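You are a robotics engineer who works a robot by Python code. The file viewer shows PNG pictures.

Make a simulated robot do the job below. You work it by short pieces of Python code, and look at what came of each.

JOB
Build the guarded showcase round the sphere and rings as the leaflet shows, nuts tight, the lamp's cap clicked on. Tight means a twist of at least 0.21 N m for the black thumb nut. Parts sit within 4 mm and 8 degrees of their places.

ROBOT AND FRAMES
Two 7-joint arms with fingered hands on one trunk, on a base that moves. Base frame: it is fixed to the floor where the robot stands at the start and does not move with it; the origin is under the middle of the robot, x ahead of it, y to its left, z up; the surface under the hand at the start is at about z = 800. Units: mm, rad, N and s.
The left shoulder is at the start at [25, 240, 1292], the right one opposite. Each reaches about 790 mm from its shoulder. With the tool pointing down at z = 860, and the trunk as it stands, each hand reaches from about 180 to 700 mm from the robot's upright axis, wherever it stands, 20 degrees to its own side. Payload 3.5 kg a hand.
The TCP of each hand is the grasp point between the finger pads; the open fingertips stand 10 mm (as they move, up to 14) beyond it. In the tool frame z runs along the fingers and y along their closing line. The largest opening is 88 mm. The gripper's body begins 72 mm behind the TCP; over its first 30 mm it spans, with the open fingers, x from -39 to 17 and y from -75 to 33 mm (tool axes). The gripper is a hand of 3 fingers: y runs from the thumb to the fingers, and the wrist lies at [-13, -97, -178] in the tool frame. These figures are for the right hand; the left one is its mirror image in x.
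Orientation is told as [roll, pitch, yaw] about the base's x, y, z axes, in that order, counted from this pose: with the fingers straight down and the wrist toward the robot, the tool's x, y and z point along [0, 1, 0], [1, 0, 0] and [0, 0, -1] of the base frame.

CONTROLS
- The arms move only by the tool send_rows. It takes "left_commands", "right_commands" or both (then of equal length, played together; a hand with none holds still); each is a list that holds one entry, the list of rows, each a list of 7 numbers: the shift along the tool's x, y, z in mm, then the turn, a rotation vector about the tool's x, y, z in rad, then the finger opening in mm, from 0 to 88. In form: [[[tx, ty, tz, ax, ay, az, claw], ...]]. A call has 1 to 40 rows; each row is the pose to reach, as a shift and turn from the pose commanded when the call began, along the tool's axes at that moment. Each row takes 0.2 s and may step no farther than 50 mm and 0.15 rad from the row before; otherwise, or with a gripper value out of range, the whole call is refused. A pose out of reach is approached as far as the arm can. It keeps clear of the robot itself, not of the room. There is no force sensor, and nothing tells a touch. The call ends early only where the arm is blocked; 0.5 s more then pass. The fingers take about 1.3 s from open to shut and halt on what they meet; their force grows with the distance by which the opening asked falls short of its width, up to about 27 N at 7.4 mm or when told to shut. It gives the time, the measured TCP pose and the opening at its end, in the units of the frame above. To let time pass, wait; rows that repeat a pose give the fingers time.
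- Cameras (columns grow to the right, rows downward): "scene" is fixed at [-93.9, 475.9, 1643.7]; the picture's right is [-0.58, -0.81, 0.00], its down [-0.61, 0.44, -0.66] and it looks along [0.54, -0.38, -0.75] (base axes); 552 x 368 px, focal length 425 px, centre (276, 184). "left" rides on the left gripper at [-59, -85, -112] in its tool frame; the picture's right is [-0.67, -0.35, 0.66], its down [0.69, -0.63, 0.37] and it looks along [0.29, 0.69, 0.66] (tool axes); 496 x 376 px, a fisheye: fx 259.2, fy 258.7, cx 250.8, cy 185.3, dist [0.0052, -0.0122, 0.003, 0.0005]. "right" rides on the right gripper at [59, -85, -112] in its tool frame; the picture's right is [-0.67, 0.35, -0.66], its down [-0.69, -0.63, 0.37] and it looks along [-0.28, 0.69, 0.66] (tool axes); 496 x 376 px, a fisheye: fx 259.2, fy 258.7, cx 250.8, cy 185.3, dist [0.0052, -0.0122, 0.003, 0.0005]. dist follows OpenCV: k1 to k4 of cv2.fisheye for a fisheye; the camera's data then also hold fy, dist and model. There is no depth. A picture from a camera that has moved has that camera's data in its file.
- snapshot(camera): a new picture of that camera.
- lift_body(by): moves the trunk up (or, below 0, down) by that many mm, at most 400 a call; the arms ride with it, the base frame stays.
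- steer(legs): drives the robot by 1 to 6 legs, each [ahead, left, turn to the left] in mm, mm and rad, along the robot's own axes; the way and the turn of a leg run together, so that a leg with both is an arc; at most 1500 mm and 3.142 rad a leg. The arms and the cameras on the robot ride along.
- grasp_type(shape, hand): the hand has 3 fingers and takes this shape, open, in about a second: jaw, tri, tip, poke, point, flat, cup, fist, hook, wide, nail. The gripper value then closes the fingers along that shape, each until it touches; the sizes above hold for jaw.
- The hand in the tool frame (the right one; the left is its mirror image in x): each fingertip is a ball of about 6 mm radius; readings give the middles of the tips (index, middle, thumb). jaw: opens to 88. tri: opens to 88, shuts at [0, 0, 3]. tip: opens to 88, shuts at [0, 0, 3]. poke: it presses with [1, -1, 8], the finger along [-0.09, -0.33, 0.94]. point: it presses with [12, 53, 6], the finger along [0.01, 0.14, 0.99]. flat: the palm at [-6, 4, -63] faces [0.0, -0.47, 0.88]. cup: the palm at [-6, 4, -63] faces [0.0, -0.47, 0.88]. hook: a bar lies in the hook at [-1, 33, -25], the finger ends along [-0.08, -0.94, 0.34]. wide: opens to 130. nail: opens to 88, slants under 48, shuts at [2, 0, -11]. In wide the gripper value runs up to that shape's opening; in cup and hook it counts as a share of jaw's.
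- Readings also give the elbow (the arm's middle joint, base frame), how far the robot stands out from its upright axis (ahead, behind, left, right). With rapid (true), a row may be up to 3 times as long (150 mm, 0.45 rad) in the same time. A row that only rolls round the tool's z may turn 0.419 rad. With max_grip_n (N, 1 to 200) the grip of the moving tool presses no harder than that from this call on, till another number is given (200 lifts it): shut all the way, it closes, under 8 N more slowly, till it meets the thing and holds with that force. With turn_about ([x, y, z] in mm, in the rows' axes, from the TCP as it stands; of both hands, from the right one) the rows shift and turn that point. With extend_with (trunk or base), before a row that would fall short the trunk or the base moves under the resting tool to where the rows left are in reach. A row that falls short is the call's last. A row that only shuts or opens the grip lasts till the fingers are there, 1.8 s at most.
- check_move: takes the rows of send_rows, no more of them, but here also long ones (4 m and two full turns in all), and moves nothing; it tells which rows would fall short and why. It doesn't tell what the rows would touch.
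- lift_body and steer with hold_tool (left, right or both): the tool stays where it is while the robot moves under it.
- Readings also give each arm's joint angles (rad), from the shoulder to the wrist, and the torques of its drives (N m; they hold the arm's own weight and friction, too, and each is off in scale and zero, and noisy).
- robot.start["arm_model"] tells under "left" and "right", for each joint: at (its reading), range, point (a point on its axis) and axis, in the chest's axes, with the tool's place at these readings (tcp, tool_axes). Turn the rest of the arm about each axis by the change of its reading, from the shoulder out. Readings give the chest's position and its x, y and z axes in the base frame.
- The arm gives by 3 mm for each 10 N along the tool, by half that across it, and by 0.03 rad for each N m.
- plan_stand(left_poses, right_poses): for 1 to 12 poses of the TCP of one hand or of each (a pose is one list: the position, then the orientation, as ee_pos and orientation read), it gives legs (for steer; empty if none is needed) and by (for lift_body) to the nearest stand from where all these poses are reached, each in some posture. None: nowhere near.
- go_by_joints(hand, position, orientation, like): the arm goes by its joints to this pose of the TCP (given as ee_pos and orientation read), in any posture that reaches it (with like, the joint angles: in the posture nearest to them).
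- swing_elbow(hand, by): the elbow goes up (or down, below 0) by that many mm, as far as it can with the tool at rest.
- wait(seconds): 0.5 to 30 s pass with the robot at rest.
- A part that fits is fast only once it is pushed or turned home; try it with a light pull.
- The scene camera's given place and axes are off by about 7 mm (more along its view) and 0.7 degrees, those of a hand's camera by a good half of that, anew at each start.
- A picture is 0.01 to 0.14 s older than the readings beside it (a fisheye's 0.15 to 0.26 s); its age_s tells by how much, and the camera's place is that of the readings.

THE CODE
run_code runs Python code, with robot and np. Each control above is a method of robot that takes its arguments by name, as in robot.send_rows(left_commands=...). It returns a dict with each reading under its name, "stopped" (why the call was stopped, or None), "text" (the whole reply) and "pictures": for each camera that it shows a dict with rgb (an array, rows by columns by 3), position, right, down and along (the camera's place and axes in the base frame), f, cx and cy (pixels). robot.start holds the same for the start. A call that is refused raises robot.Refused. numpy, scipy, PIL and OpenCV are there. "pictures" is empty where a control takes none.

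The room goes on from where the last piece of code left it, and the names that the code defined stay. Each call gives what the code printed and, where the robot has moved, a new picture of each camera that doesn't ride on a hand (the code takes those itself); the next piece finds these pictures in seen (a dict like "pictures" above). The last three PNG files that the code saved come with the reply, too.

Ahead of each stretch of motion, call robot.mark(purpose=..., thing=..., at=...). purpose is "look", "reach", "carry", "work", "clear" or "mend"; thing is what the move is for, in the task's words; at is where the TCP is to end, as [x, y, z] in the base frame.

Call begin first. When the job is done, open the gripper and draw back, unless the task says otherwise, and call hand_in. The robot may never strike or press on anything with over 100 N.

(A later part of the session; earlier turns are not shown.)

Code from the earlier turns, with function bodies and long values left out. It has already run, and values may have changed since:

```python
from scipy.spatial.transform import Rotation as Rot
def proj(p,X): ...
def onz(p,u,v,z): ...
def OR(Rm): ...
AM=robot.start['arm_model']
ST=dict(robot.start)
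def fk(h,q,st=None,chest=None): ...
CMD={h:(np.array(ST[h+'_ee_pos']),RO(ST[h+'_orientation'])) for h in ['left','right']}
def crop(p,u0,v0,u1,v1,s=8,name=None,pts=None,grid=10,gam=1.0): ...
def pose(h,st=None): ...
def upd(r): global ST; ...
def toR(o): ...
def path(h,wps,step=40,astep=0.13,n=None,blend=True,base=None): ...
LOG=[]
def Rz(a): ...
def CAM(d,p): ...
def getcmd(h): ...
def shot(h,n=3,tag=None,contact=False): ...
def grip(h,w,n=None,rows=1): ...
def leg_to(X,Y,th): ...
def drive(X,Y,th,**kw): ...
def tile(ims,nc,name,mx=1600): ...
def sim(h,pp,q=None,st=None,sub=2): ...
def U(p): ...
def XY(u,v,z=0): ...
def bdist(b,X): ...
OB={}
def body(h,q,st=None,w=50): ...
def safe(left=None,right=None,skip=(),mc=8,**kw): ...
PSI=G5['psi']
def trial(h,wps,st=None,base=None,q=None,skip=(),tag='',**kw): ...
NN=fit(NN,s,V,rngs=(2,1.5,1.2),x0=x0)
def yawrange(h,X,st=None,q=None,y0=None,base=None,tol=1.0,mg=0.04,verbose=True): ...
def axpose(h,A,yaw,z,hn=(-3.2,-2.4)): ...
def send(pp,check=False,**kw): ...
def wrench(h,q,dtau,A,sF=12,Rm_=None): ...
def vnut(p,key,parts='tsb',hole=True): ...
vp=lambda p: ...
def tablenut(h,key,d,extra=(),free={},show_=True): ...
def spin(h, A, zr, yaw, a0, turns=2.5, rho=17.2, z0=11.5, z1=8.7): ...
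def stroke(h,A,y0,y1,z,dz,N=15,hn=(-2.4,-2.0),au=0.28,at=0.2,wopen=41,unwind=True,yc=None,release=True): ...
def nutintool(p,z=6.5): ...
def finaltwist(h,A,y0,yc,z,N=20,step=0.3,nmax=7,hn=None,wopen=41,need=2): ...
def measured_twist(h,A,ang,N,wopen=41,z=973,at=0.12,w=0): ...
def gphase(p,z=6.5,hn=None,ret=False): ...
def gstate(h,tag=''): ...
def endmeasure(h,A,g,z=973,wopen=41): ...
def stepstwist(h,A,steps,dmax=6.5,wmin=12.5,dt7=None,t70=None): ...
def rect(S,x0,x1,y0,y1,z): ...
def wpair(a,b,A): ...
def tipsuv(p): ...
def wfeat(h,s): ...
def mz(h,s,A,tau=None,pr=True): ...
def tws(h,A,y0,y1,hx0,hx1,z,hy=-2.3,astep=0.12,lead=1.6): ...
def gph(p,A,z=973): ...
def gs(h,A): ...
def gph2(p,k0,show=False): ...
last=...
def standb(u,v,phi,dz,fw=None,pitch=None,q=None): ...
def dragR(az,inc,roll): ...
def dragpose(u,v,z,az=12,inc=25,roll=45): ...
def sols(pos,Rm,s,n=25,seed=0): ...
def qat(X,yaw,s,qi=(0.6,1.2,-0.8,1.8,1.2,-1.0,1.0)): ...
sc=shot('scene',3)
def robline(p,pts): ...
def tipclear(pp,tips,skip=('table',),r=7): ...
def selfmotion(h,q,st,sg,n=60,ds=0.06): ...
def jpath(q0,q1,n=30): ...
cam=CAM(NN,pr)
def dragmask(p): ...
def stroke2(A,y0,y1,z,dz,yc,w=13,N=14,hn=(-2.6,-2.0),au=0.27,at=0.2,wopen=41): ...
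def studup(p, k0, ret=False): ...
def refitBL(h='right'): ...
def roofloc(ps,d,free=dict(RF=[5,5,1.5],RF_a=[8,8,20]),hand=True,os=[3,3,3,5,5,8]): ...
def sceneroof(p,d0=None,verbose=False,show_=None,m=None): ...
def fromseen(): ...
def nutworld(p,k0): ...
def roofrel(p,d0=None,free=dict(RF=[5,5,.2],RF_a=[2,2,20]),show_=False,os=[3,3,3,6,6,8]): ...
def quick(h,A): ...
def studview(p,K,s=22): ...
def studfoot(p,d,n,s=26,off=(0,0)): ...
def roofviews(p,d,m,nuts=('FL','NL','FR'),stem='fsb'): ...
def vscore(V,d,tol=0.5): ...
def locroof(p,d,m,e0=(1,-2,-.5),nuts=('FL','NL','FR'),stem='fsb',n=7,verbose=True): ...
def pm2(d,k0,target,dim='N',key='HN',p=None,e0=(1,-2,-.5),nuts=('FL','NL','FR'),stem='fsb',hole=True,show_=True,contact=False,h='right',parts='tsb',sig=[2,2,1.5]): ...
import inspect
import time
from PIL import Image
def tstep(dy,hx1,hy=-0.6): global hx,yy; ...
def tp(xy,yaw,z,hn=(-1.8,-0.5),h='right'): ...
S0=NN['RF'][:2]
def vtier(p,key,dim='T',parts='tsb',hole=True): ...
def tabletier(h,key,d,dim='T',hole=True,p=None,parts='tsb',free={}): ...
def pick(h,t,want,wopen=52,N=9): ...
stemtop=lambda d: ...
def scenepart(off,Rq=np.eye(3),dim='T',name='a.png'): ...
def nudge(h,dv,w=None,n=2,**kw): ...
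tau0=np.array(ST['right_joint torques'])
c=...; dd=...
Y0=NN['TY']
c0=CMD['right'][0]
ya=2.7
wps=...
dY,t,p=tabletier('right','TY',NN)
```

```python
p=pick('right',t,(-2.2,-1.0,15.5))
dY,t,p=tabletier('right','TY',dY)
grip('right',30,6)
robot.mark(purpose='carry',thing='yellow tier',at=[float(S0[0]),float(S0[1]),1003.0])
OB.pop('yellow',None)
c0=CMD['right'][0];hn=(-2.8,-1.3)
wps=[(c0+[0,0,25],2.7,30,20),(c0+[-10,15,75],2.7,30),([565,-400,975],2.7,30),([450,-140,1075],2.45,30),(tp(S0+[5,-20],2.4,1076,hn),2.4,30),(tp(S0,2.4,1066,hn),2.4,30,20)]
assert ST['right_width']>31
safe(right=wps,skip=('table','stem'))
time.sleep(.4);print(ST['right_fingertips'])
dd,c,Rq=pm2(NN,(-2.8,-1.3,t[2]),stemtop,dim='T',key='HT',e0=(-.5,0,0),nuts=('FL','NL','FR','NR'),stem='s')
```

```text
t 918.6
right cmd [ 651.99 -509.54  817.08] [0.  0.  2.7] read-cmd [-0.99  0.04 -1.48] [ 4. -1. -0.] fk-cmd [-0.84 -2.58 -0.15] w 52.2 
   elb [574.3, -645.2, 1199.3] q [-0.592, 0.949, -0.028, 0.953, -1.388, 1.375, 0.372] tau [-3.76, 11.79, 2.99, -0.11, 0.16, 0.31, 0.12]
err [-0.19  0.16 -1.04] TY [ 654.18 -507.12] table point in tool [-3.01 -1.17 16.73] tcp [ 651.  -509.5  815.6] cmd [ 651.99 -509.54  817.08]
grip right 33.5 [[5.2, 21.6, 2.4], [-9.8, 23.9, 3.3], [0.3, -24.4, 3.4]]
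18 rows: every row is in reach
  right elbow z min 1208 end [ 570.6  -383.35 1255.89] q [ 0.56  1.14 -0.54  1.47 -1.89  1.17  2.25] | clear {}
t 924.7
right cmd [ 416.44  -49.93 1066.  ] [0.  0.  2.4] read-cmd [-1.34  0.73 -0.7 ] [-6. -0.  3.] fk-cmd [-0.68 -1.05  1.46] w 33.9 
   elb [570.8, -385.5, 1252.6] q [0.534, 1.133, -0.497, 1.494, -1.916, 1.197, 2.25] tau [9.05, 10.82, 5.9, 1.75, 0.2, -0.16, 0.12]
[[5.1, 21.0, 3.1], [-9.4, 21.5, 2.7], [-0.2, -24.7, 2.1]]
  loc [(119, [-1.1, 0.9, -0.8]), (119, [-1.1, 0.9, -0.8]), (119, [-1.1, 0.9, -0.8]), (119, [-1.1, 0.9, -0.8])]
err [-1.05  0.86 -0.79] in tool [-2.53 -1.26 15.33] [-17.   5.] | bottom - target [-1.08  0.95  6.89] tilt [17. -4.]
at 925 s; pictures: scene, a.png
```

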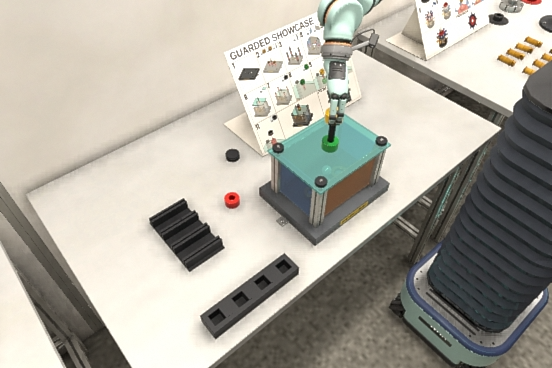

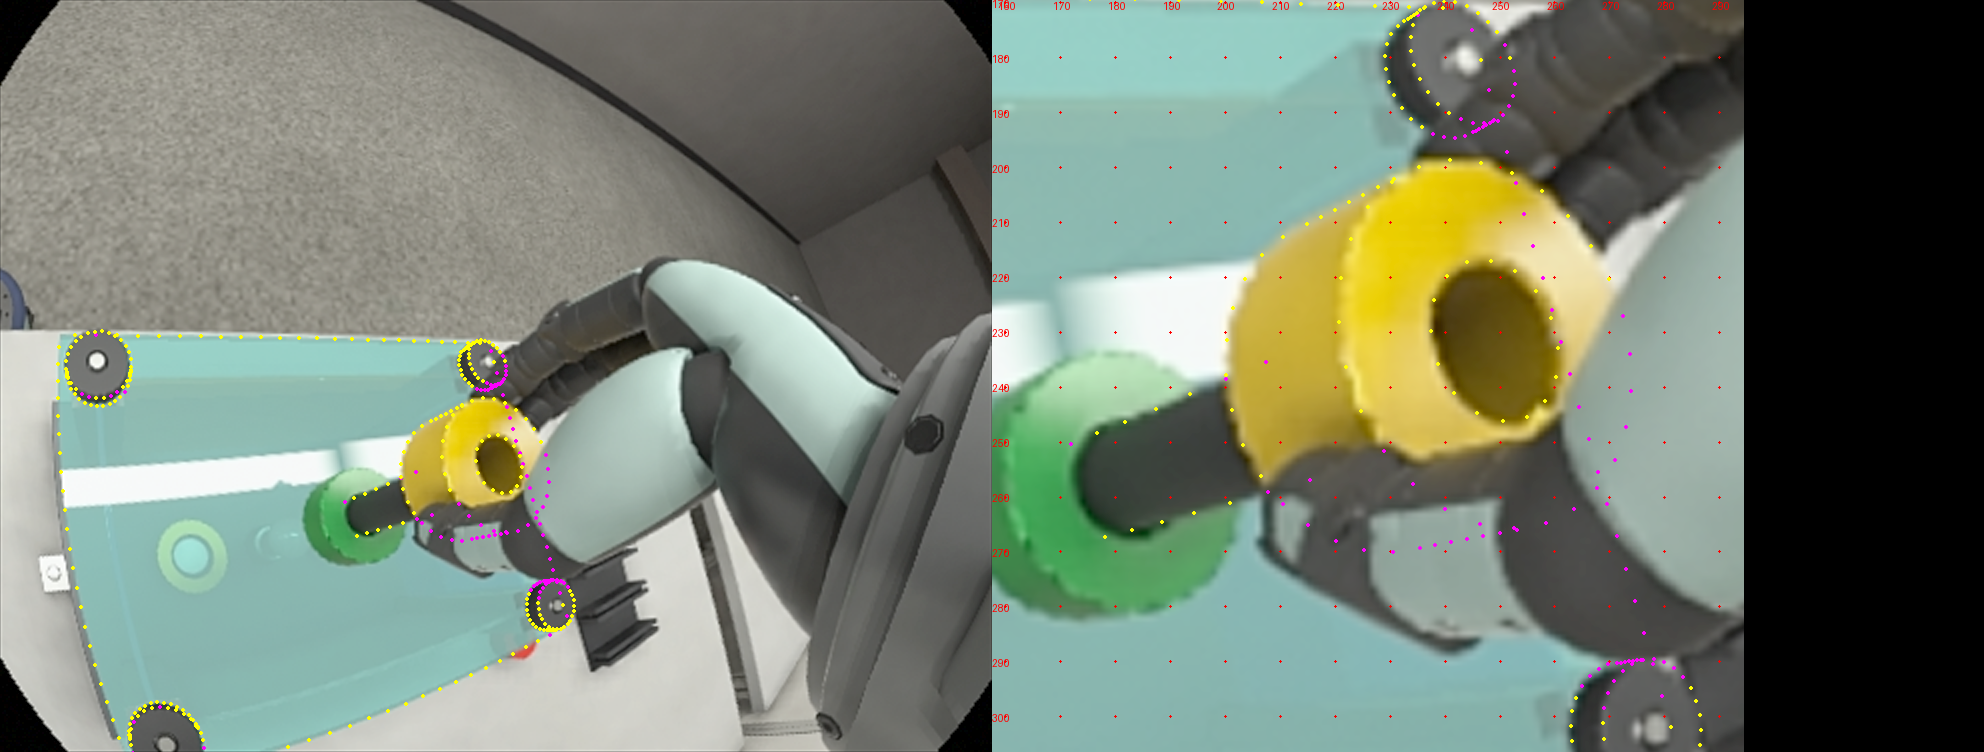

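```python
nudge('right',(0.8,-1.1,-4));time.sleep(.3)
dd,c,Rq=pm2(NN,dd['HT'],stemtop,dim='T',key='HT',e0=(-.5,0,0),nuts=('FL','NL','FR','NR'),stem='s',show_=False)
tau0=np.array(ST['right_joint torques']);o=c-stemtop(dd);cor=np.clip((np.array([.3,-.5])-o[:2])*.8,-1.5,1.5)
nudge('right',(cor[0],cor[1],-10),n=4);time.sleep(.3)
dd,c,Rq=pm2(NN,dd['HT'],stemtop,dim='T',key='HT',e0=(-.5,0,0),nuts=('FL','NL','FR','NR'),stem='s',contact=True)
print(ST['right_width'],ST['right_fingertips'],pose('right')[0]-CMD['right'][0])
x=wrench('right',ST['right_joint angles'],np.array(ST['right_joint torques'])-tau0,c)
```

```text
loc [(104, [-0.6, -0.9, -2.0]), (104, [-0.6, -0.9, -2.0]), (104, [-0.6, -0.9, -2.0]), (104, [-0.6, -0.9, -2.0])]
err [-0.58 -0.94 -1.98] in tool [-2.41 -1.55 15.05] [-10.   6.] | bottom - target [ 0.37 -2.24  1.99] tilt [9. 1.]
  loc [(102, [-1.4, -0.9, 2.1]), (101, [-1.5, -0.9, 2.1]), (87, [-0.6, -1.0, -0.6]), (87, [-0.6, -1.0, -0.6])]
err [-1.43 -0.85  2.06] in tool [-2.36 -1.55 15.09] [-9. 13.] | bottom - target [-0.6  -0.82 -4.02] tilt [16.  9.]
33.3 [[5.1, 21.0, 3.1], [-9.4, 21.5, 2.7], [0.8, -23.6, 1.8]] [-0.89  0.34  0.  ]
  hand pushes with [-0.36  0.33 -0.24  0.04  0.01  0.08] ± [0.54 0.06]
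at 927 s; pictures: scene, a.png
```

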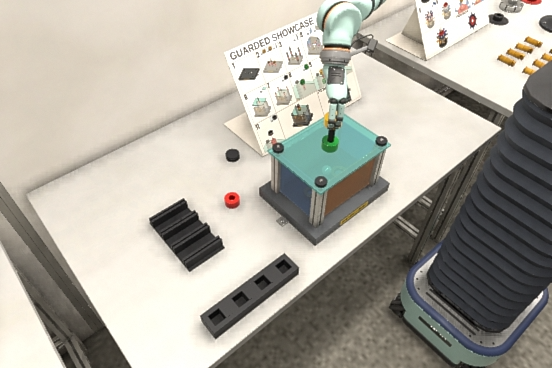

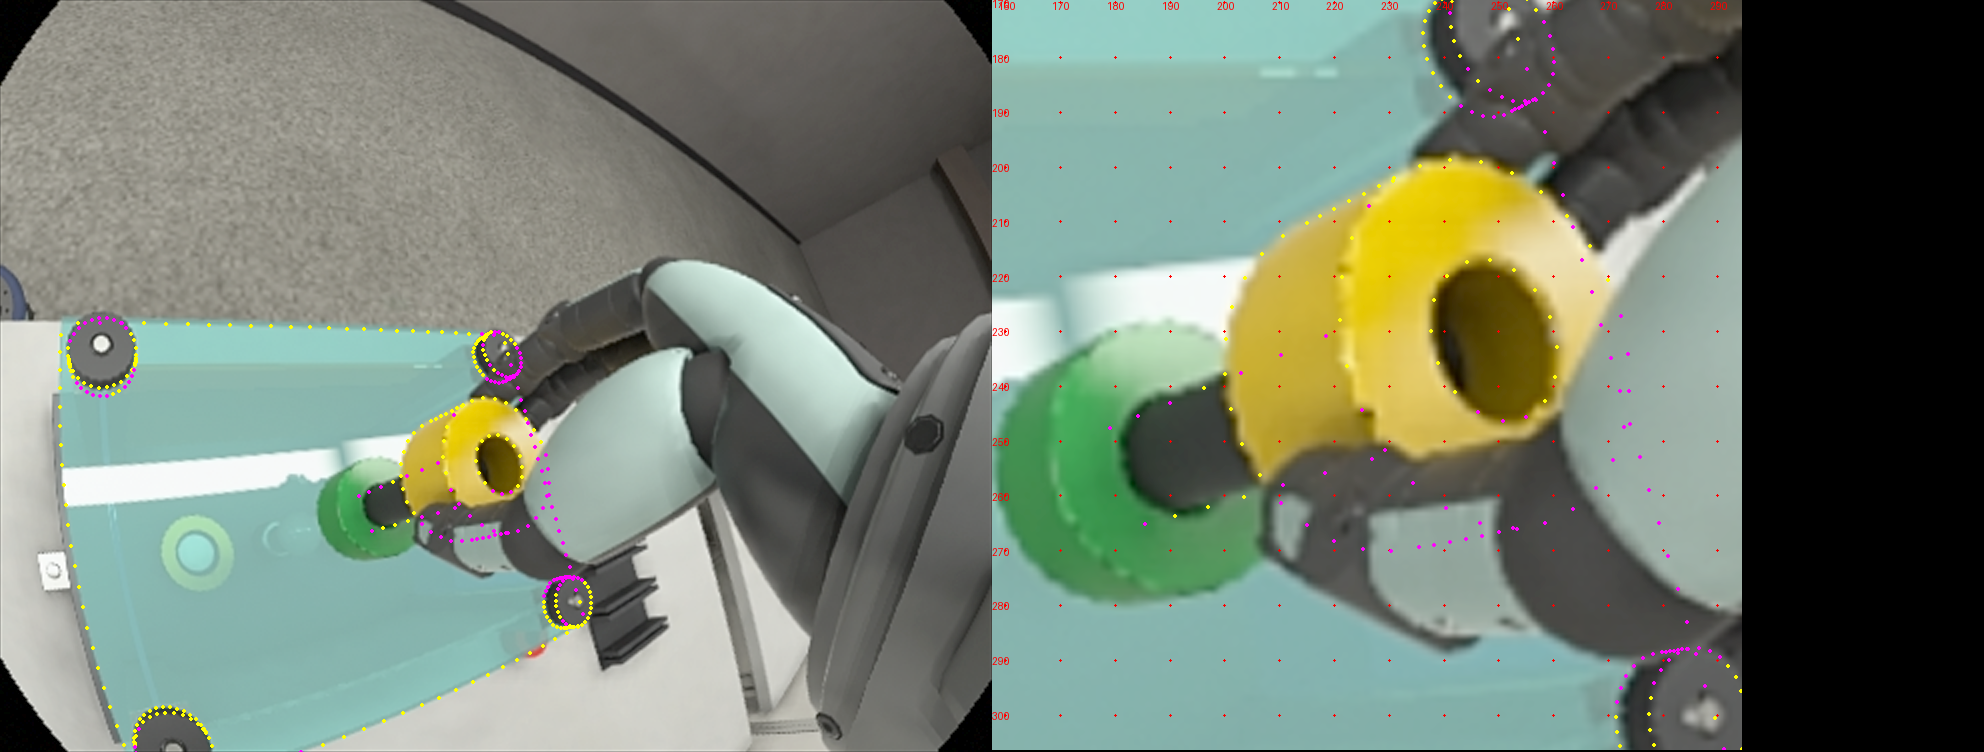

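```python
nudge('right',(-0.2,0,-18),n=3)
x=wrench('right',ST['right_joint angles'],np.array(ST['right_joint torques'])-tau0,c)
assert np.linalg.norm(x[:3])<5
p0,Rm=CMD['right']
send({'right':[(p0+[0,0,z],Rm,30.) for z in(-9,-18,-25,-29,-30.5)]})
print(ST['right_width'],ST['right_fingertips'],pose('right')[0]-CMD['right'][0],CMD['right'][0])
x=wrench('right',ST['right_joint angles'],np.array(ST['right_joint torques'])-tau0,c)
grip('right',56,200);time.sleep(.4)
p=shot('right',4);Image.fromarray(p['rgb']).resize((992,752),Image.LANCZOS).save('a.png')
```

```text
hand pushes with [-0.41  0.7  -0.7   0.02 -0.01  0.01] ± [0.56 0.06]
33.2 [[5.1, 21.0, 3.1], [-9.4, 21.5, 2.7], [0.8, -23.6, 1.8]] [0.71 0.34 1.9 ] [ 416.99  -49.64 1003.5 ]
  hand pushes with [ 1.01  1.24 -2.25  0.06  0.01  0.08] ± [0.6  0.06]
grip right 55.9 [[4.6, 34.0, 3.9], [-9.1, 34.3, 3.3], [-0.5, -34.7, 3.3]]
at 931 s; pictures: scene, a.png
```

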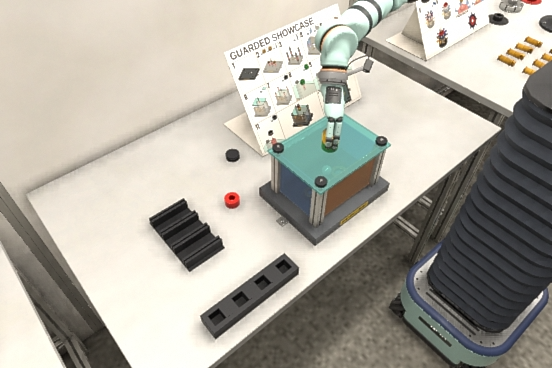

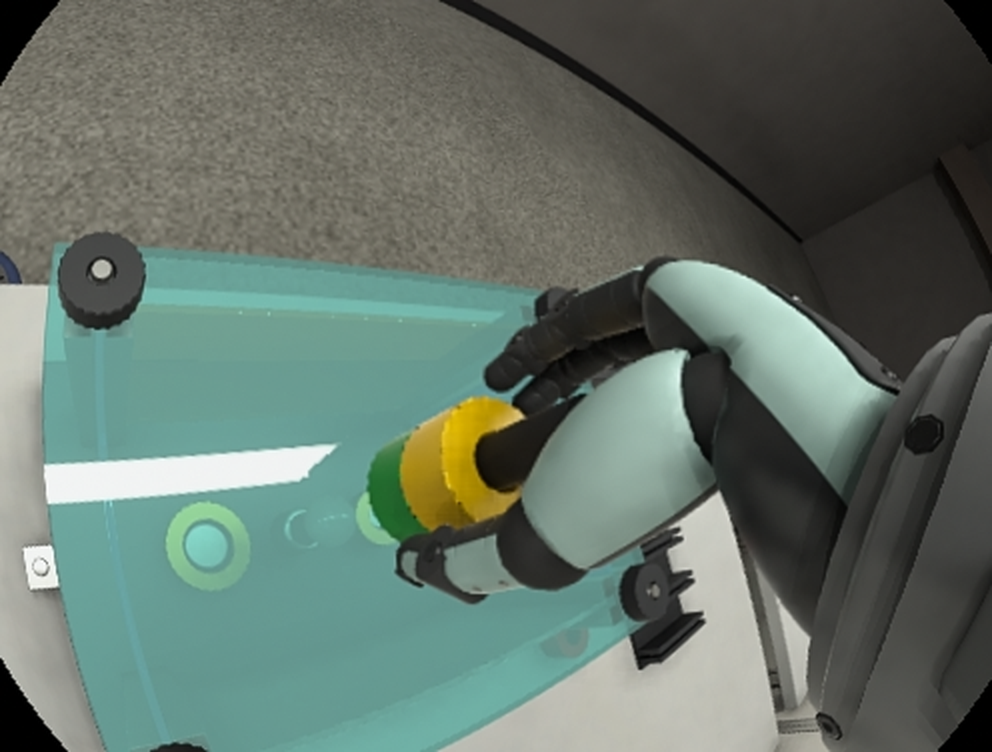

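```python
import io,contextlib
print(U(NN['TR']),U(NN['CP']),U(NN['RF']),ST['robot x, y, heading'],ST['chest position'],ST['stands out'])
s_=seen['scene'] if 'scene' in seen else None
sc=shot('scene',3);cam=CAM(NN,sc)
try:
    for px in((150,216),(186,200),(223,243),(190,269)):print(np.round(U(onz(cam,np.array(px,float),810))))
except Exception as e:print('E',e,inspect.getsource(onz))
OB['red']=(np.r_[NN['TR'],810.],np.array([20.,20,11]),OB['nutFR'][2]);OB['cap']=(np.r_[NN['CP'],807.],np.array([20.,20,8]),OB['nutFR'][2])
OB['lamp']=(np.r_[S0,997.],np.array([20.,20,33]),OB['nutFR'][2])
def shifted(dv,du=0,dz=0):
    s=dict(ST);s['chest position']=np.array(ST['chest position'])+XY(du,dv,0)*[1,1,0]+[0,0,dz];return s
def quiet(f,*a,**k):
    b=io.StringIO()
    with contextlib.redirect_stdout(b):r=f(*a,**k)
    return r,b.getvalue()
print(XY(0,100,0))
q0=np.array(ST['right_joint angles'])
for dv in (350,450,550):
    s=shifted(dv);print('dv',dv)
    base=(CMD['right'][0]+XY(0,dv,0)*[1,1,0],CMD['right'][1])
    for nm,X in(('red',np.r_[NN['TR'],815]),('cap',np.r_[NN['CP'],810]),('stem',np.r_[S0,1065]),('stemlow',np.r_[S0,1025])):
        r=yawrange('right',X,st=s,q=q0,y0=3.0,verbose=False);print('  ',nm,[(w,l[0] if l else None) for l,w in r])
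```

```text
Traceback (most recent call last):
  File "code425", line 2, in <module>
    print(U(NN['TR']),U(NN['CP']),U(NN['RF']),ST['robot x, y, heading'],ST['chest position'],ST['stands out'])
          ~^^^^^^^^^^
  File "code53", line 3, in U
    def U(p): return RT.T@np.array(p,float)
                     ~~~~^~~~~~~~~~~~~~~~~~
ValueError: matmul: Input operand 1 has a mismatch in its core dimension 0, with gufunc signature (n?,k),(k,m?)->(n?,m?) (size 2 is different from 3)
at 931 s; pictures: none, as the robot has not moved
```

```python
U2=lambda p:np.round(U(np.r_[np.array(p)[:2],0])[:2],1)
print(U2(NN['TR']),U2(NN['CP']),U2(NN['RF']),ST['robot x, y, heading'],ST['chest position'],ST['stands out'])
sc=shot('scene',3);cam=CAM(NN,sc)
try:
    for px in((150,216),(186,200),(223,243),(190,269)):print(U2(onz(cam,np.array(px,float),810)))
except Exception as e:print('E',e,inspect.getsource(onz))
OB['red']=(np.r_[NN['TR'],810.],np.array([20.,20,11]),OB['nutFR'][2]);OB['cap']=(np.r_[NN['CP'],807.],np.array([20.,20,8]),OB['nutFR'][2])
OB['lamp']=(np.r_[S0,997.],np.array([20.,20,33]),OB['nutFR'][2])
def shifted(dv,du=0,dz=0):
    s=dict(ST);s['chest position']=np.array(ST['chest position'])+XY(du,dv,0)*[1,1,0]+[0,0,dz];return s
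def quiet(f,*a,**k):
    b=io.StringIO()
    with contextlib.redirect_stdout(b):r=f(*a,**k)
    return r,b.getvalue()
print(XY(0,100,0))
q0=np.array(ST['right_joint angles'])
for dv in (350,450,550):
    s=shifted(dv);print('dv',dv)
    for nm,X in(('red',np.r_[NN['TR'],815]),('cap',np.r_[NN['CP'],810]),('stem',np.r_[S0,1065]),('stemlow',np.r_[S0,1025])):
        r=yawrange('right',X,st=s,q=q0,y0=3.0,verbose=False);print('  ',nm,[(w,l[0] if l else None) for l,w in r])
```

```text
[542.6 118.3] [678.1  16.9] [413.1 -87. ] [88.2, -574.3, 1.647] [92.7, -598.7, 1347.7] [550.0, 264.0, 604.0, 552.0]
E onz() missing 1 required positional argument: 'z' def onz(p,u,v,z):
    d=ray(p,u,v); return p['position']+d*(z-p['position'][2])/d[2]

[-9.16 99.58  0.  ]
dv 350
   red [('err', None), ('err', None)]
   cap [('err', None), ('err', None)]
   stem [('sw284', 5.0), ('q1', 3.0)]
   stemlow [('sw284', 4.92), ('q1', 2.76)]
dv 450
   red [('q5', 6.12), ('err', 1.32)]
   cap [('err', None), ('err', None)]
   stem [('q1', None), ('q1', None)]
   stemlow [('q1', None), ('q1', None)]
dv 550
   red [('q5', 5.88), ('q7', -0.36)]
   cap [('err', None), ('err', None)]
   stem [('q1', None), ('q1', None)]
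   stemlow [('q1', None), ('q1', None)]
at 931 s; pictures: none, as the robot has not moved
```

```python
for px in((150,216),(186,200),(223,243),(190,269)):print(U2(onz(cam,px[0],px[1],815)))
OB['prack']=(XY(560,290,812),np.array([75.,60,14]),OB['nutFR'][2])
X0,Y0_,TH0=ST['robot x, y, heading'];C0=np.array(ST['chest position']);CA0=np.array(ST['chest axes'])
def restand(u,v,phi,dz=0):
    X=XY(u,v,0);th=PSI+phi;Q=Rz(th-TH0);s=dict(ST);s['chest position']=X*[1,1,0]+Q@(C0-[X0,Y0_,0])+[0,0,dz];s['chest axes']=(Q@CA0.T).T
    return s,(lambda p,Rm:(X*[1,1,0]+Q@(p-[X0,Y0_,0])+[0,0,dz],Q@Rm))
def evalp(h,wps,s,base,q,skip=()):
    pp=path(h,wps,base=base,step=45,astep=0.145);o=sim(h,pp,q,s);lo,hi=np.array(AM[h]['range']).T;e=[];sw=[]
    for (qq,pts),(p,Rt,_) in zip(o,pp):
        pf,Rf,_=fk(h,qq,s);e.append(np.linalg.norm(pf-p)+100*Rot.from_matrix(Rt@Rf.T).magnitude());sw.append(np.linalg.norm(pts[5]-pts[1]))
    Q=np.array([x[0] for x in o]);mg=np.minimum(Q-lo,hi-Q).min();best=(60,'')
    for qq,pts in o[::2]+o[-1:]:
        for n,c,r in body(h,qq,s):
            for on,b in OB.items():
                if on in skip or on in('ntable','nleaf','wpost','sphere','rear','front','sideL','sideR','plate','lbase') or on.startswith('stud'):continue
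                d=float(bdist(b,c))-r
                if d<best[0]:best=(round(d),on+':'+n)
    return dict(n=len(pp),e=round(max(e),1),sw=(round(min(sw)),round(max(sw))),mg=round(float(mg),2),cl=best,q=Q[-1],base=(pp[-1][0],pp[-1][1]),ms=round(float(abs(np.diff(np.vstack([q,Q]),axis=0)).max()),2))
qup=sim('right',path('right',[(np.r_[CMD['right'][0][:2],1085],2.4,58)],base=CMD['right']),q0,ST)[-1][0];bup=(np.r_[CMD['right'][0][:2],1085],CMD['right'][1])
R_=NN['TR'];CP=NN['CP']
t0=time.time()
for v,phi in((-200,1.2),(-120,1.0),(-40,0.8),(-100,1.3),(40,0.6),(120,0.5)):
    s,tf=restand(35,v,phi);b=tf(*bup);sh=fk('right',qup,s)[2][1];print('v',v,'phi',phi,'shoulder',U2(sh),'hand',U2(b[0]),round(OR(b[1])[2],2))
    for nm,X in(('red',np.r_[R_,815]),('cap',np.r_[CP,810]),('stem',np.r_[S0,1065])):
        o=[]
        for ya in np.arange(-1.5,4.6,0.5):
            w=X+toR(ya)@np.array([-13,-97,-178.]);o.append('%.1f:%d'%(ya,np.linalg.norm(w-sh)))
        print('   ',nm,' '.join(o))
print(time.time()-t0)
```

```text
[629.9 305.6]
[615.5 209.6]
[446.7 215.3]
[438.5 312.8]
v -200 phi 1.2 shoulder [ 269.2 -265.8] hand [558.3 131. ] 2.04
    red -1.5:655 -1.0:625 -0.5:587 0.0:551 0.5:525 1.0:518 1.5:532 2.0:563 2.5:601 3.0:637 3.5:662 4.0:672 4.5:665
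    cap -1.5:659 -1.0:622 -0.5:584 0.0:553 0.5:540 1.0:548 1.5:575 2.0:613 2.5:650 3.0:680 3.5:695 4.0:694 4.5:675
    stem -1.5:325 -1.0:294 -0.5:253 0.0:210 0.5:178 1.0:172 1.5:195 2.0:235 2.5:278 3.0:313 3.5:337 4.0:344 4.5:336
v -120 phi 1.0 shoulder [ 251.5 -231. ] hand [613.6 100.4] 1.84
    red -1.5:637 -1.0:606 -0.5:569 0.0:533 0.5:510 1.0:507 1.5:524 2.0:556 2.5:594 3.0:628 3.5:651 4.0:658 4.5:649
    cap -1.5:651 -1.0:613 -0.5:576 0.0:547 0.5:537 1.0:548 1.5:578 2.0:616 2.5:653 3.0:680 3.5:693 4.0:689 4.5:668
    stem -1.5:304 -1.0:270 -0.5:228 0.0:188 0.5:163 1.0:167 1.5:197 2.0:239 2.5:280 3.0:311 3.5:329 4.0:331 4.5:318
v -40 phi 0.8 shoulder [ 225.1 -191.8] hand [645.9  61.1] 1.64
    red -1.5:623 -1.0:590 -0.5:553 0.0:520 0.5:500 1.0:501 1.5:522 2.0:555 2.5:593 3.0:625 3.5:644 4.0:649 4.5:636
    cap -1.5:648 -1.0:610 -0.5:573 0.0:547 0.5:541 1.0:557 1.5:589 2.0:627 2.5:663 3.0:688 3.5:698 4.0:691 4.5:667
    stem -1.5:289 -1.0:251 -0.5:209 0.0:173 0.5:159 1.0:177 1.5:214 2.0:257 2.5:294 3.0:319 3.5:330 4.0:326 4.5:306
v -100 phi 1.3 shoulder [ 274.6 -142.1] hand [522.6 281.6] 2.14
    red -1.5:567 -1.0:537 -0.5:503 0.0:472 0.5:454 1.0:455 1.5:474 2.0:506 2.5:540 3.0:569 3.5:588 4.0:591 4.5:580
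    cap -1.5:593 -1.0:556 -0.5:522 0.0:499 0.5:496 1.0:512 1.5:544 2.0:581 2.5:614 3.0:636 3.5:643 4.0:635 4.5:611
    stem -1.5:226 -1.0:191 -0.5:155 0.0:126 0.5:121 1.0:143 1.5:178 2.0:215 2.5:244 3.0:263 3.5:269 4.0:262 4.5:242
v 40 phi 0.6 shoulder [ 191.1 -146.5] hand [653.8  17.7] 1.44
    red -1.5:612 -1.0:578 -0.5:541 0.0:510 0.5:496 1.0:502 1.5:527 2.0:562 2.5:599 3.0:628 3.5:644 4.0:644 4.5:628
    cap -1.5:653 -1.0:613 -0.5:578 0.0:555 0.5:554 1.0:574 1.5:608 2.0:648 2.5:682 3.0:705 3.5:711 4.0:699 4.5:673
    stem -1.5:284 -1.0:242 -0.5:200 0.0:173 0.5:175 1.0:205 1.5:247 2.0:288 2.5:321 3.0:340 3.5:344 4.0:332 4.5:305
v 120 phi 0.5 shoulder [171.7 -81.2] hand [648.5  36.1] 1.34
    red -1.5:588 -1.0:552 -0.5:517 0.0:491 0.5:482 1.0:495 1.5:523 2.0:559 2.5:594 3.0:619 3.5:630 4.0:625 4.5:605
    cap -1.5:644 -1.0:605 -0.5:572 0.0:554 0.5:559 1.0:584 1.5:620 2.0:659 2.5:691 3.0:710 3.5:711 4.0:695 4.5:665
    stem -1.5:270 -1.0:227 -0.5:191 0.0:180 0.5:199 1.0:238 1.5:281 2.0:319 2.5:345 3.0:356 3.5:350 4.0:328 4.5:294
0.028316736221313477
at 931 s; pictures: none, as the robot has not moved
```

```python
OB['prack']=(XY(533,260,812),np.array([95.,52,14]),OB['nutFR'][2])
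qL=np.array(ST['left_joint angles']);print(np.round(qL,2),CMD['left'][0],np.round(OR(CMD['left'][1]),2),ST['left_width'])
def tl(xy,yaw,z,hn=(-2.6,-1.2)):return axpose('left',np.array(xy,float),yaw,z,hn)[0]
def seqL(s,b,yr,ys,yc,pr=True):
    L=[('toRed',[(tl(R_,yr,1000),yr,58),(tl(R_,yr,815),yr,58)],('red','table')),
       ('toStem',[(tl(R_,yr,1010),yr,30),(tl((S0+R_)/2,(yr+ys)/2,1075),(yr+ys)/2,30),(tl(S0,ys,1066),ys,30),(tl(S0,ys,1024),ys,30)],('red','table','stem','lamp')),
       ('toCap',[(tl(S0,ys,1070),ys,58),(tl(S0*.4+CP*.6+[0,30],yc,1040),yc,58),(tl(CP,yc,900),yc,58),(tl(CP,yc,808),yc,58)],('red','table','stem','lamp','cap')),
       ('capOn',[(tl(CP,yc,900),yc,30),(tl(S0*.4+CP*.6+[0,30],yc,1050),yc,30),(tl(S0,ys,1062),ys,30),(tl(S0,ys,1036),ys,30)],('red','table','stem','lamp','cap'))]
    q=qL;out=[]
    for nm,w,sk in L:
        r=evalp('left',w,s,b,q,sk);q=r['q'];b=r['base'];out.append(r)
        if pr:print('   ',nm,{k:r[k] for k in('n','e','sw','mg','cl','ms')},np.round(q,2))
    return out
for v,phi,dz in((-50,-0.44,-58),(-50,-0.6,0),(0,-0.55,-58),(0,-0.7,0)):
    s,tf=restand(35,v,phi,dz);b=tf(*CMD['left']);print('v',v,'phi',phi,'dz',dz,'left hand',U2(b[0]),np.round(b[0][2]),np.round(OR(b[1]),2))
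    seqL(s,b,-0.55,0.4,-0.2)
```

```text
[ 0.36  1.88 -0.75  2.28  1.64 -0.55  0.28] [-276.85 -267.46 1112.86] [-0.02  0.04  1.09] 43.9
v -50 phi -0.44 dz -58 left hand [482. 116.] 1055.0 [-0.02  0.04 -0.9 ]
    toRed {'n': 8, 'e': np.float64(0.0), 'sw': (308, 438), 'mg': 0.27, 'cl': (60, ''), 'ms': 0.28} [ 0.2   1.13 -0.86  1.66  0.68 -0.53  0.83]
    toStem {'n': 13, 'e': np.float64(151.1), 'sw': (256, 424), 'mg': 0.0, 'cl': (60, ''), 'ms': 0.87} [ 2.62  0.08 -2.57  2.2   1.69 -0.51  2.97]
    toCap {'n': 13, 'e': np.float64(13.0), 'sw': (303, 540), 'mg': 0.0, 'cl': (42, 'leaflet:knuckle'), 'ms': 0.39} [ 1.25  0.68 -2.32  1.03  0.48 -0.31  2.28]
    capOn {'n': 12, 'e': np.float64(60.0), 'sw': (296, 527), 'mg': 0.0, 'cl': (43, 'leaflet:knuckle'), 'ms': 1.34} [ 2.47  0.07 -2.57  2.14  1.76 -0.65  3.  ]
v -50 phi -0.6 dz 0 left hand [502.8  42.7] 1113.0 [-0.02  0.04 -1.06]
    toRed {'n': 9, 'e': np.float64(0.1), 'sw': (304, 462), 'mg': 0.26, 'cl': (60, ''), 'ms': 0.35} [ 0.01  1.11 -0.83  1.54  0.27 -0.36  1.16]
    toStem {'n': 13, 'e': np.float64(42.2), 'sw': (243, 446), 'mg': 0.0, 'cl': (60, ''), 'ms': 0.52} [ 0.32  0.58 -0.79  2.22  1.27 -2.84  3.  ]
    toCap {'n': 13, 'e': np.float64(41.6), 'sw': (287, 549), 'mg': 0.0, 'cl': (42, 'leaflet:knuckle'), 'ms': 0.64} [ 0.42  0.7  -0.69  0.94  0.58 -0.61  0.98]
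    capOn {'n': 12, 'e': np.float64(118.7), 'sw': (274, 535), 'mg': 0.0, 'cl': (43, 'leaflet:knuckle'), 'ms': 0.75} [ 0.31  0.59 -0.75  2.25  1.31 -2.86  3.  ]
v 0 phi -0.55 dz -58 left hand [497.6 116. ] 1055.0 [-0.02  0.04 -1.01]
    toRed {'n': 9, 'e': np.float64(0.0), 'sw': (303, 422), 'mg': 0.25, 'cl': (60, ''), 'ms': 0.31} [ 0.15  1.14 -0.84  1.74  0.51 -0.63  1.12]
    toStem {'n': 13, 'e': np.float64(42.3), 'sw': (254, 407), 'mg': 0.0, 'cl': (60, ''), 'ms': 1.1} [ 2.41  0.05 -2.57  2.07  1.88 -0.7   3.  ]
    toCap {'n': 13, 'e': np.float64(2.8), 'sw': (316, 531), 'mg': 0.0, 'cl': (42, 'leaflet:knuckle'), 'ms': 0.34} [ 1.26  0.71 -2.35  1.1   0.52 -0.4   2.38]
    capOn {'n': 12, 'e': np.float64(25.1), 'sw': (315, 518), 'mg': 0.0, 'cl': (43, 'leaflet:knuckle'), 'ms': 0.35} [ 2.44  0.06 -2.56  2.09  1.9  -0.69  2.98]
v 0 phi -0.7 dz 0 left hand [509.7  45.5] 1113.0 [-0.02  0.04 -1.16]
    toRed {'n': 10, 'e': np.float64(0.0), 'sw': (301, 449), 'mg': 0.25, 'cl': (60, ''), 'ms': 0.35} [-0.01  1.12 -0.84  1.61  0.13 -0.49  1.43]
    toStem {'n': 13, 'e': np.float64(148.2), 'sw': (243, 432), 'mg': 0.0, 'cl': (60, ''), 'ms': 0.61} [ 0.29  0.46 -0.71  2.13  1.18 -2.86  2.98]
    toCap {'n': 13, 'e': np.float64(50.9), 'sw': (302, 543), 'mg': 0.0, 'cl': (42, 'leaflet:knuckle'), 'ms': 0.56} [ 0.38  0.72 -0.7   1.    0.51 -0.69  1.18]
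    capOn {'n': 12, 'e': np.float64(136.5), 'sw': (286, 528), 'mg': 0.0, 'cl': (43, 'leaflet:knuckle'), 'ms': 0.58} [ 0.32  0.58 -0.71  2.2   1.28 -2.82  3.  ]
at 931 s; pictures: none, as the robot has not moved
```

```python
t0=time.time();res=[]
for u,v,phi,dz in((35,80,-0.7,0),(35,120,-0.8,0),(35,160,-0.9,0),(35,130,-0.6,-58),(35,180,-0.75,0),(35,60,-0.5,-58)):
    s,tf=restand(u,v,phi,dz);b=tf(*CMD['left'])
    for yr,ys,yc in((-0.6,-0.5,-0.45),(-0.6,0.0,-0.3),(-0.8,-1.0,-0.6)):
        o=seqL(s,b,yr,ys,yc,pr=False)
        print((u,v,phi,dz),(yr,ys,yc),'n',sum(r['n'] for r in o),'e',max(r['e'] for r in o),'sw',min(r['sw'][0] for r in o),max(r['sw'][1] for r in o),'mg',min(r['mg'] for r in o),'ms',max(r['ms'] for r in o),min(r['cl'] for r in o))
print(time.time()-t0)
```

```text
(35, 80, -0.7, 0) (-0.6, -0.5, -0.45) n 47 e 0.5 sw 282 565 mg 0.17 ms 0.37 (36, 'leaflet:knuckle')
(35, 80, -0.7, 0) (-0.6, 0.0, -0.3) n 47 e 4.0 sw 282 563 mg 0.0 ms 0.45 (39, 'leaflet:knuckle')
(35, 80, -0.7, 0) (-0.8, -1.0, -0.6) n 46 e 0.5 sw 290 569 mg 0.2 ms 0.34 (33, 'leaflet:knuckle')
(35, 120, -0.8, 0) (-0.6, -0.5, -0.45) n 48 e 0.5 sw 283 562 mg 0.18 ms 0.36 (36, 'leaflet:knuckle')
(35, 120, -0.8, 0) (-0.6, 0.0, -0.3) n 48 e 24.5 sw 285 561 mg 0.0 ms 0.46 (39, 'leaflet:knuckle')
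(35, 120, -0.8, 0) (-0.8, -1.0, -0.6) n 47 e 0.5 sw 291 564 mg 0.21 ms 0.35 (33, 'leaflet:knuckle')
(35, 160, -0.9, 0) (-0.6, -0.5, -0.45) n 49 e 0.3 sw 287 560 mg 0.19 ms 0.35 (36, 'leaflet:knuckle')
(35, 160, -0.9, 0) (-0.6, 0.0, -0.3) n 49 e 45.2 sw 290 560 mg 0.0 ms 1.66 (39, 'leaflet:knuckle')
(35, 160, -0.9, 0) (-0.8, -1.0, -0.6) n 47 e 0.5 sw 292 562 mg 0.21 ms 0.38 (33, 'leaflet:knuckle')
(35, 130, -0.6, -58) (-0.6, -0.5, -0.45) n 47 e 0.3 sw 303 566 mg 0.25 ms 0.36 (36, 'leaflet:knuckle')
(35, 130, -0.6, -58) (-0.6, 0.0, -0.3) n 47 e 0.1 sw 303 565 mg 0.05 ms 0.36 (39, 'leaflet:knuckle')
(35, 130, -0.6, -58) (-0.8, -1.0, -0.6) n 46 e 0.5 sw 306 568 mg 0.26 ms 0.29 (33, 'leaflet:knuckle')
(35, 180, -0.75, 0) (-0.6, -0.5, -0.45) n 48 e 190.1 sw 303 589 mg 0.07 ms 1.25 (-20, 'leaflet:knuckle')
(35, 180, -0.75, 0) (-0.6, 0.0, -0.3) n 48 e 186.4 sw 303 589 mg 0.06 ms 0.74 (-18, 'leaflet:knuckle')
(35, 180, -0.75, 0) (-0.8, -1.0, -0.6) n 47 e 196.8 sw 305 589 mg 0.06 ms 0.65 (-19, 'leaflet:knuckle')
(35, 60, -0.5, -58) (-0.6, -0.5, -0.45) n 46 e 0.4 sw 296 559 mg 0.23 ms 0.35 (36, 'leaflet:knuckle')
(35, 60, -0.5, -58) (-0.6, 0.0, -0.3) n 46 e 0.1 sw 295 557 mg 0.05 ms 0.35 (39, 'leaflet:knuckle')
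(35, 60, -0.5, -58) (-0.8, -1.0, -0.6) n 46 e 0.5 sw 306 563 mg 0.27 ms 0.22 (33, 'leaflet:knuckle')
23.77209997177124
at 931 s; pictures: none, as the robot has not moved
```

```python
tgt=XY(30,60,0);thT=PSI-0.5+0.04
lg=leg_to(tgt[0],tgt[1],thT);print(lg)
qR=sim('right',path('right',[(np.r_[CMD['right'][0][:2],1075],2.4,58),([400,-110,1135],2.4,58)],base=CMD['right']),q0,ST)[-1][0]
P=np.array([X0,Y0_]);th=TH0;n=24;best={};tr=[]
for k in range(n):
    th+=lg[2]/n/2;P=P+Rz(th)[:2,:2]@np.array(lg[:2])/n;th+=lg[2]/n/2
    uu=U2(P);s,tf=restand(uu[0],uu[1],th-PSI)
    for hh,q in(('left',qL),('right',qR)):
        for nme,c,r in body(hh,q,s):
            for on,b in OB.items():
                d=float(bdist(b,c))-r
                if d<best.get((hh,on),(130,))[0]:best[(hh,on)]=(round(d),nme,k)
    if k%4==3:tr.append((uu,round(th,2),U2(fk('left',qL,s)[2][3]),round(fk('left',qL,s)[2][3][2]),U2(fk('right',qR,s)[0])))
print(best)
for t_ in tr:print(t_)
# is there a stand under the scene camera?
L_=np.array([[-94,476,z] for z in range(0,1700,100)],float);ims=[]
for q in LOG[::-1]:
    if q['h']=='scene':continue
    uv=proj(q,L_);ok=(uv[:,0]>20)&(uv[:,0]<476)&(uv[:,1]>10)&(uv[:,1]<366)&(((L_-q['position'])@q['along'])>0)
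    if ok.sum()>=10 and (not ims or last-q['id']>12):ims.append(crop(q,0,0,496,376,1.5,pts=uv[ok],grid=0));last=q['id']
    if len(ims)==4:break
tile(ims,2,'a.png')
```

```text
[391.76851135716396, 654.3251509283159, -2.01523179619714]
{}
(array([ -59.7, -496.2]), 1.31, array([-539.3, -271.8]), 1432, array([ 416.6, -203. ]))
(array([-121.7, -385.9]), 0.98, array([-500.6,  -16. ]), 1432, array([ 424.6, -266.1]))
(array([-143.8, -261.3]), 0.64, array([-379.6,  212.8]), 1432, array([ 411.5, -328.2]))
(array([-123.7, -136.4]), 0.3, array([-190. ,  388.9]), 1432, array([ 378.5, -382.6]))
(array([-63.5, -25.1]), -0.03, array([ 47. , 492.7]), 1432, array([ 329.5, -423.1]))
(array([30. , 60.2]), -0.37, array([305. , 512.7]), 1432, array([ 269.8, -445. ]))
at 931 s; pictures: a.png
```

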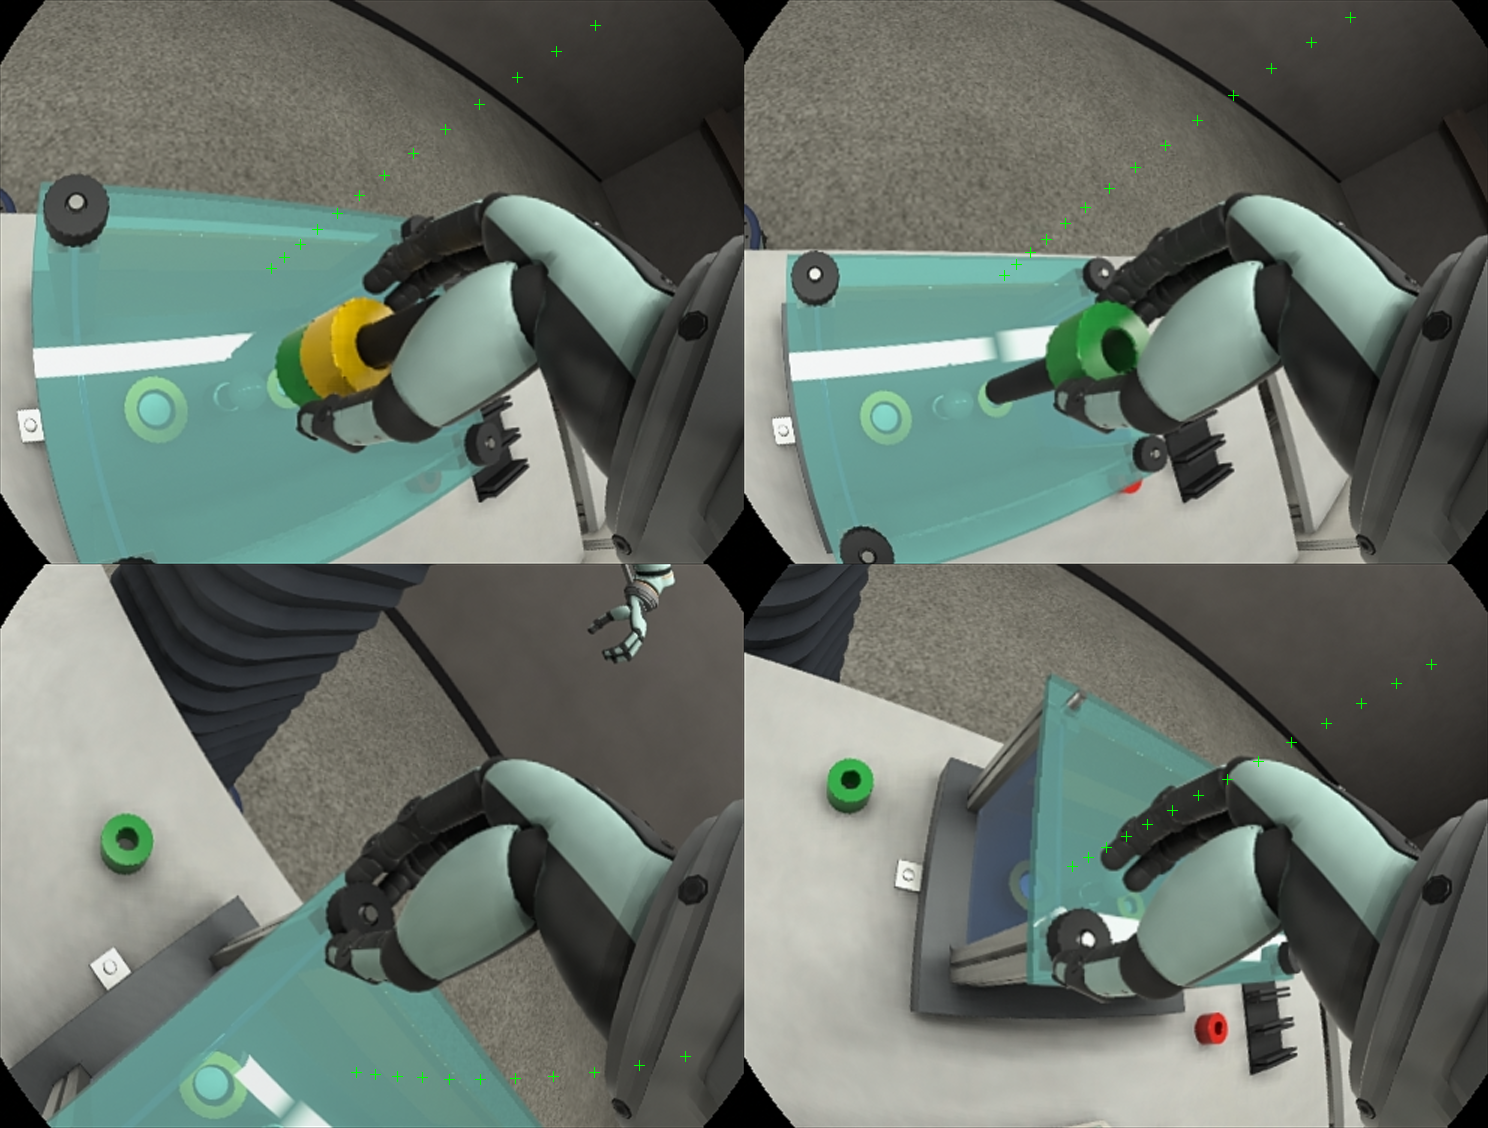

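```python
robot.mark(purpose='clear',thing='yellow tier',at=[400.,-110.,1135.])
safe(right=[(np.r_[CMD['right'][0][:2],1070],2.4,58,30),([400,-110,1135],2.4,58)],skip=('stem','lamp'))
p=shot('right',4);roofrel(p);print(sceneroof(shot('scene',5))[:2])
robot.mark(purpose='reach',thing='red tier',at=[float(R_[0]),float(R_[1]),815.0])
drive(tgt[0],tgt[1],thT)
r=upd(robot.lift_body(by=-58));print(r['stopped'],r['text'][:120])
for hh in('left','right'):getcmd(hh)
print(ST['robot x, y, heading'],U2(ST['robot x, y, heading'][:2]),ST['chest position'],CMD['left'][0],OR(CMD['left'][1]),CMD['right'][0])
time.sleep(.4);pl=shot('left',4);Image.fromarray(pl['rgb']).resize((992,752),Image.LANCZOS).save('a.png')
```

```text
6 rows: every row is in reach
  right elbow z min 1227 end [ 604.26 -424.41 1293.41] q [ 0.41  1.34 -0.36  1.85 -1.89  1.22  2.48] | clear {}
t 932.5
right cmd [ 400. -110. 1135.] [0.  0.  2.4] read-cmd [-2.2 -0.3  0.5] [-4. -2.  3.] fk-cmd [-0.62 -2.01  4.09] w 58.6 
   elb [604.4, -424.7, 1296.6] q [0.412, 1.349, -0.358, 1.854, -1.878, 1.222, 2.48] tau [7.86, 10.2, 5.72, 0.6, 0.1, -0.13, 0.06]
468 right yaw 2.4 roof-plate uv [  0.7    0.64 135.63] [-0.5 -0.1 -2.2] n [82, 40] rms [0.35, 0.21] own [ 0.6  0.1  0.   4.4  0.8 -2.6]
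(array([ 1.79, -2.43]), -0.3)
leg [391.77 654.33  -2.02] stopped stopped in leg 1: the robot was blocked (the scanner: something stands in the base's way); the commanded pose is now the measured one |  [16.9, 52.6, -0.345] [491.0, 263.0, 604.0, 594.0] [-7.5, 63.8, 1346.1]
left cmd [ 446.4   264.78 1112.94] [ -23.8   43.6 -899.6] mrad; minus reading [ 0.2   0.98  0.24 -0.94 -1.04 -1.6 ] rms 0.25
right cmd [ 312.61 -416.02 1136.17] [  2.8   2.8 411.2] mrad; minus reading [-0.29  0.38 -0.53 -0.1  -0.23 -2.75] rms 0.22
None t: 943.1
left_ee_pos: [446.1, 263.3, 1055.9]
left_orientation: [-0.023, 0.044, -0.899]
left_width: 43.9
left_shape: jaw

left cmd [ 446.4   264.78 1054.94] [ -23.8   43.6 -899.6] mrad; minus reading [ 0.3   1.48 -0.96 -0.78  0.37 -0.55] rms 0.25
right cmd [ 312.61 -416.02 1078.17] [  2.8   2.8 411.2] mrad; minus reading [-0.89 -0.32 -0.53 -0.5   0.69 -2.75] rms 0.22
[17.0, 52.6, -0.345] [21.7 50.8] [-3.4, 62.7, 1289.7] [ 446.4   264.78 1054.94] [-0.02  0.04 -0.9 ] [ 312.61 -416.02 1078.17]
at 943 s; pictures: scene, a.png
```

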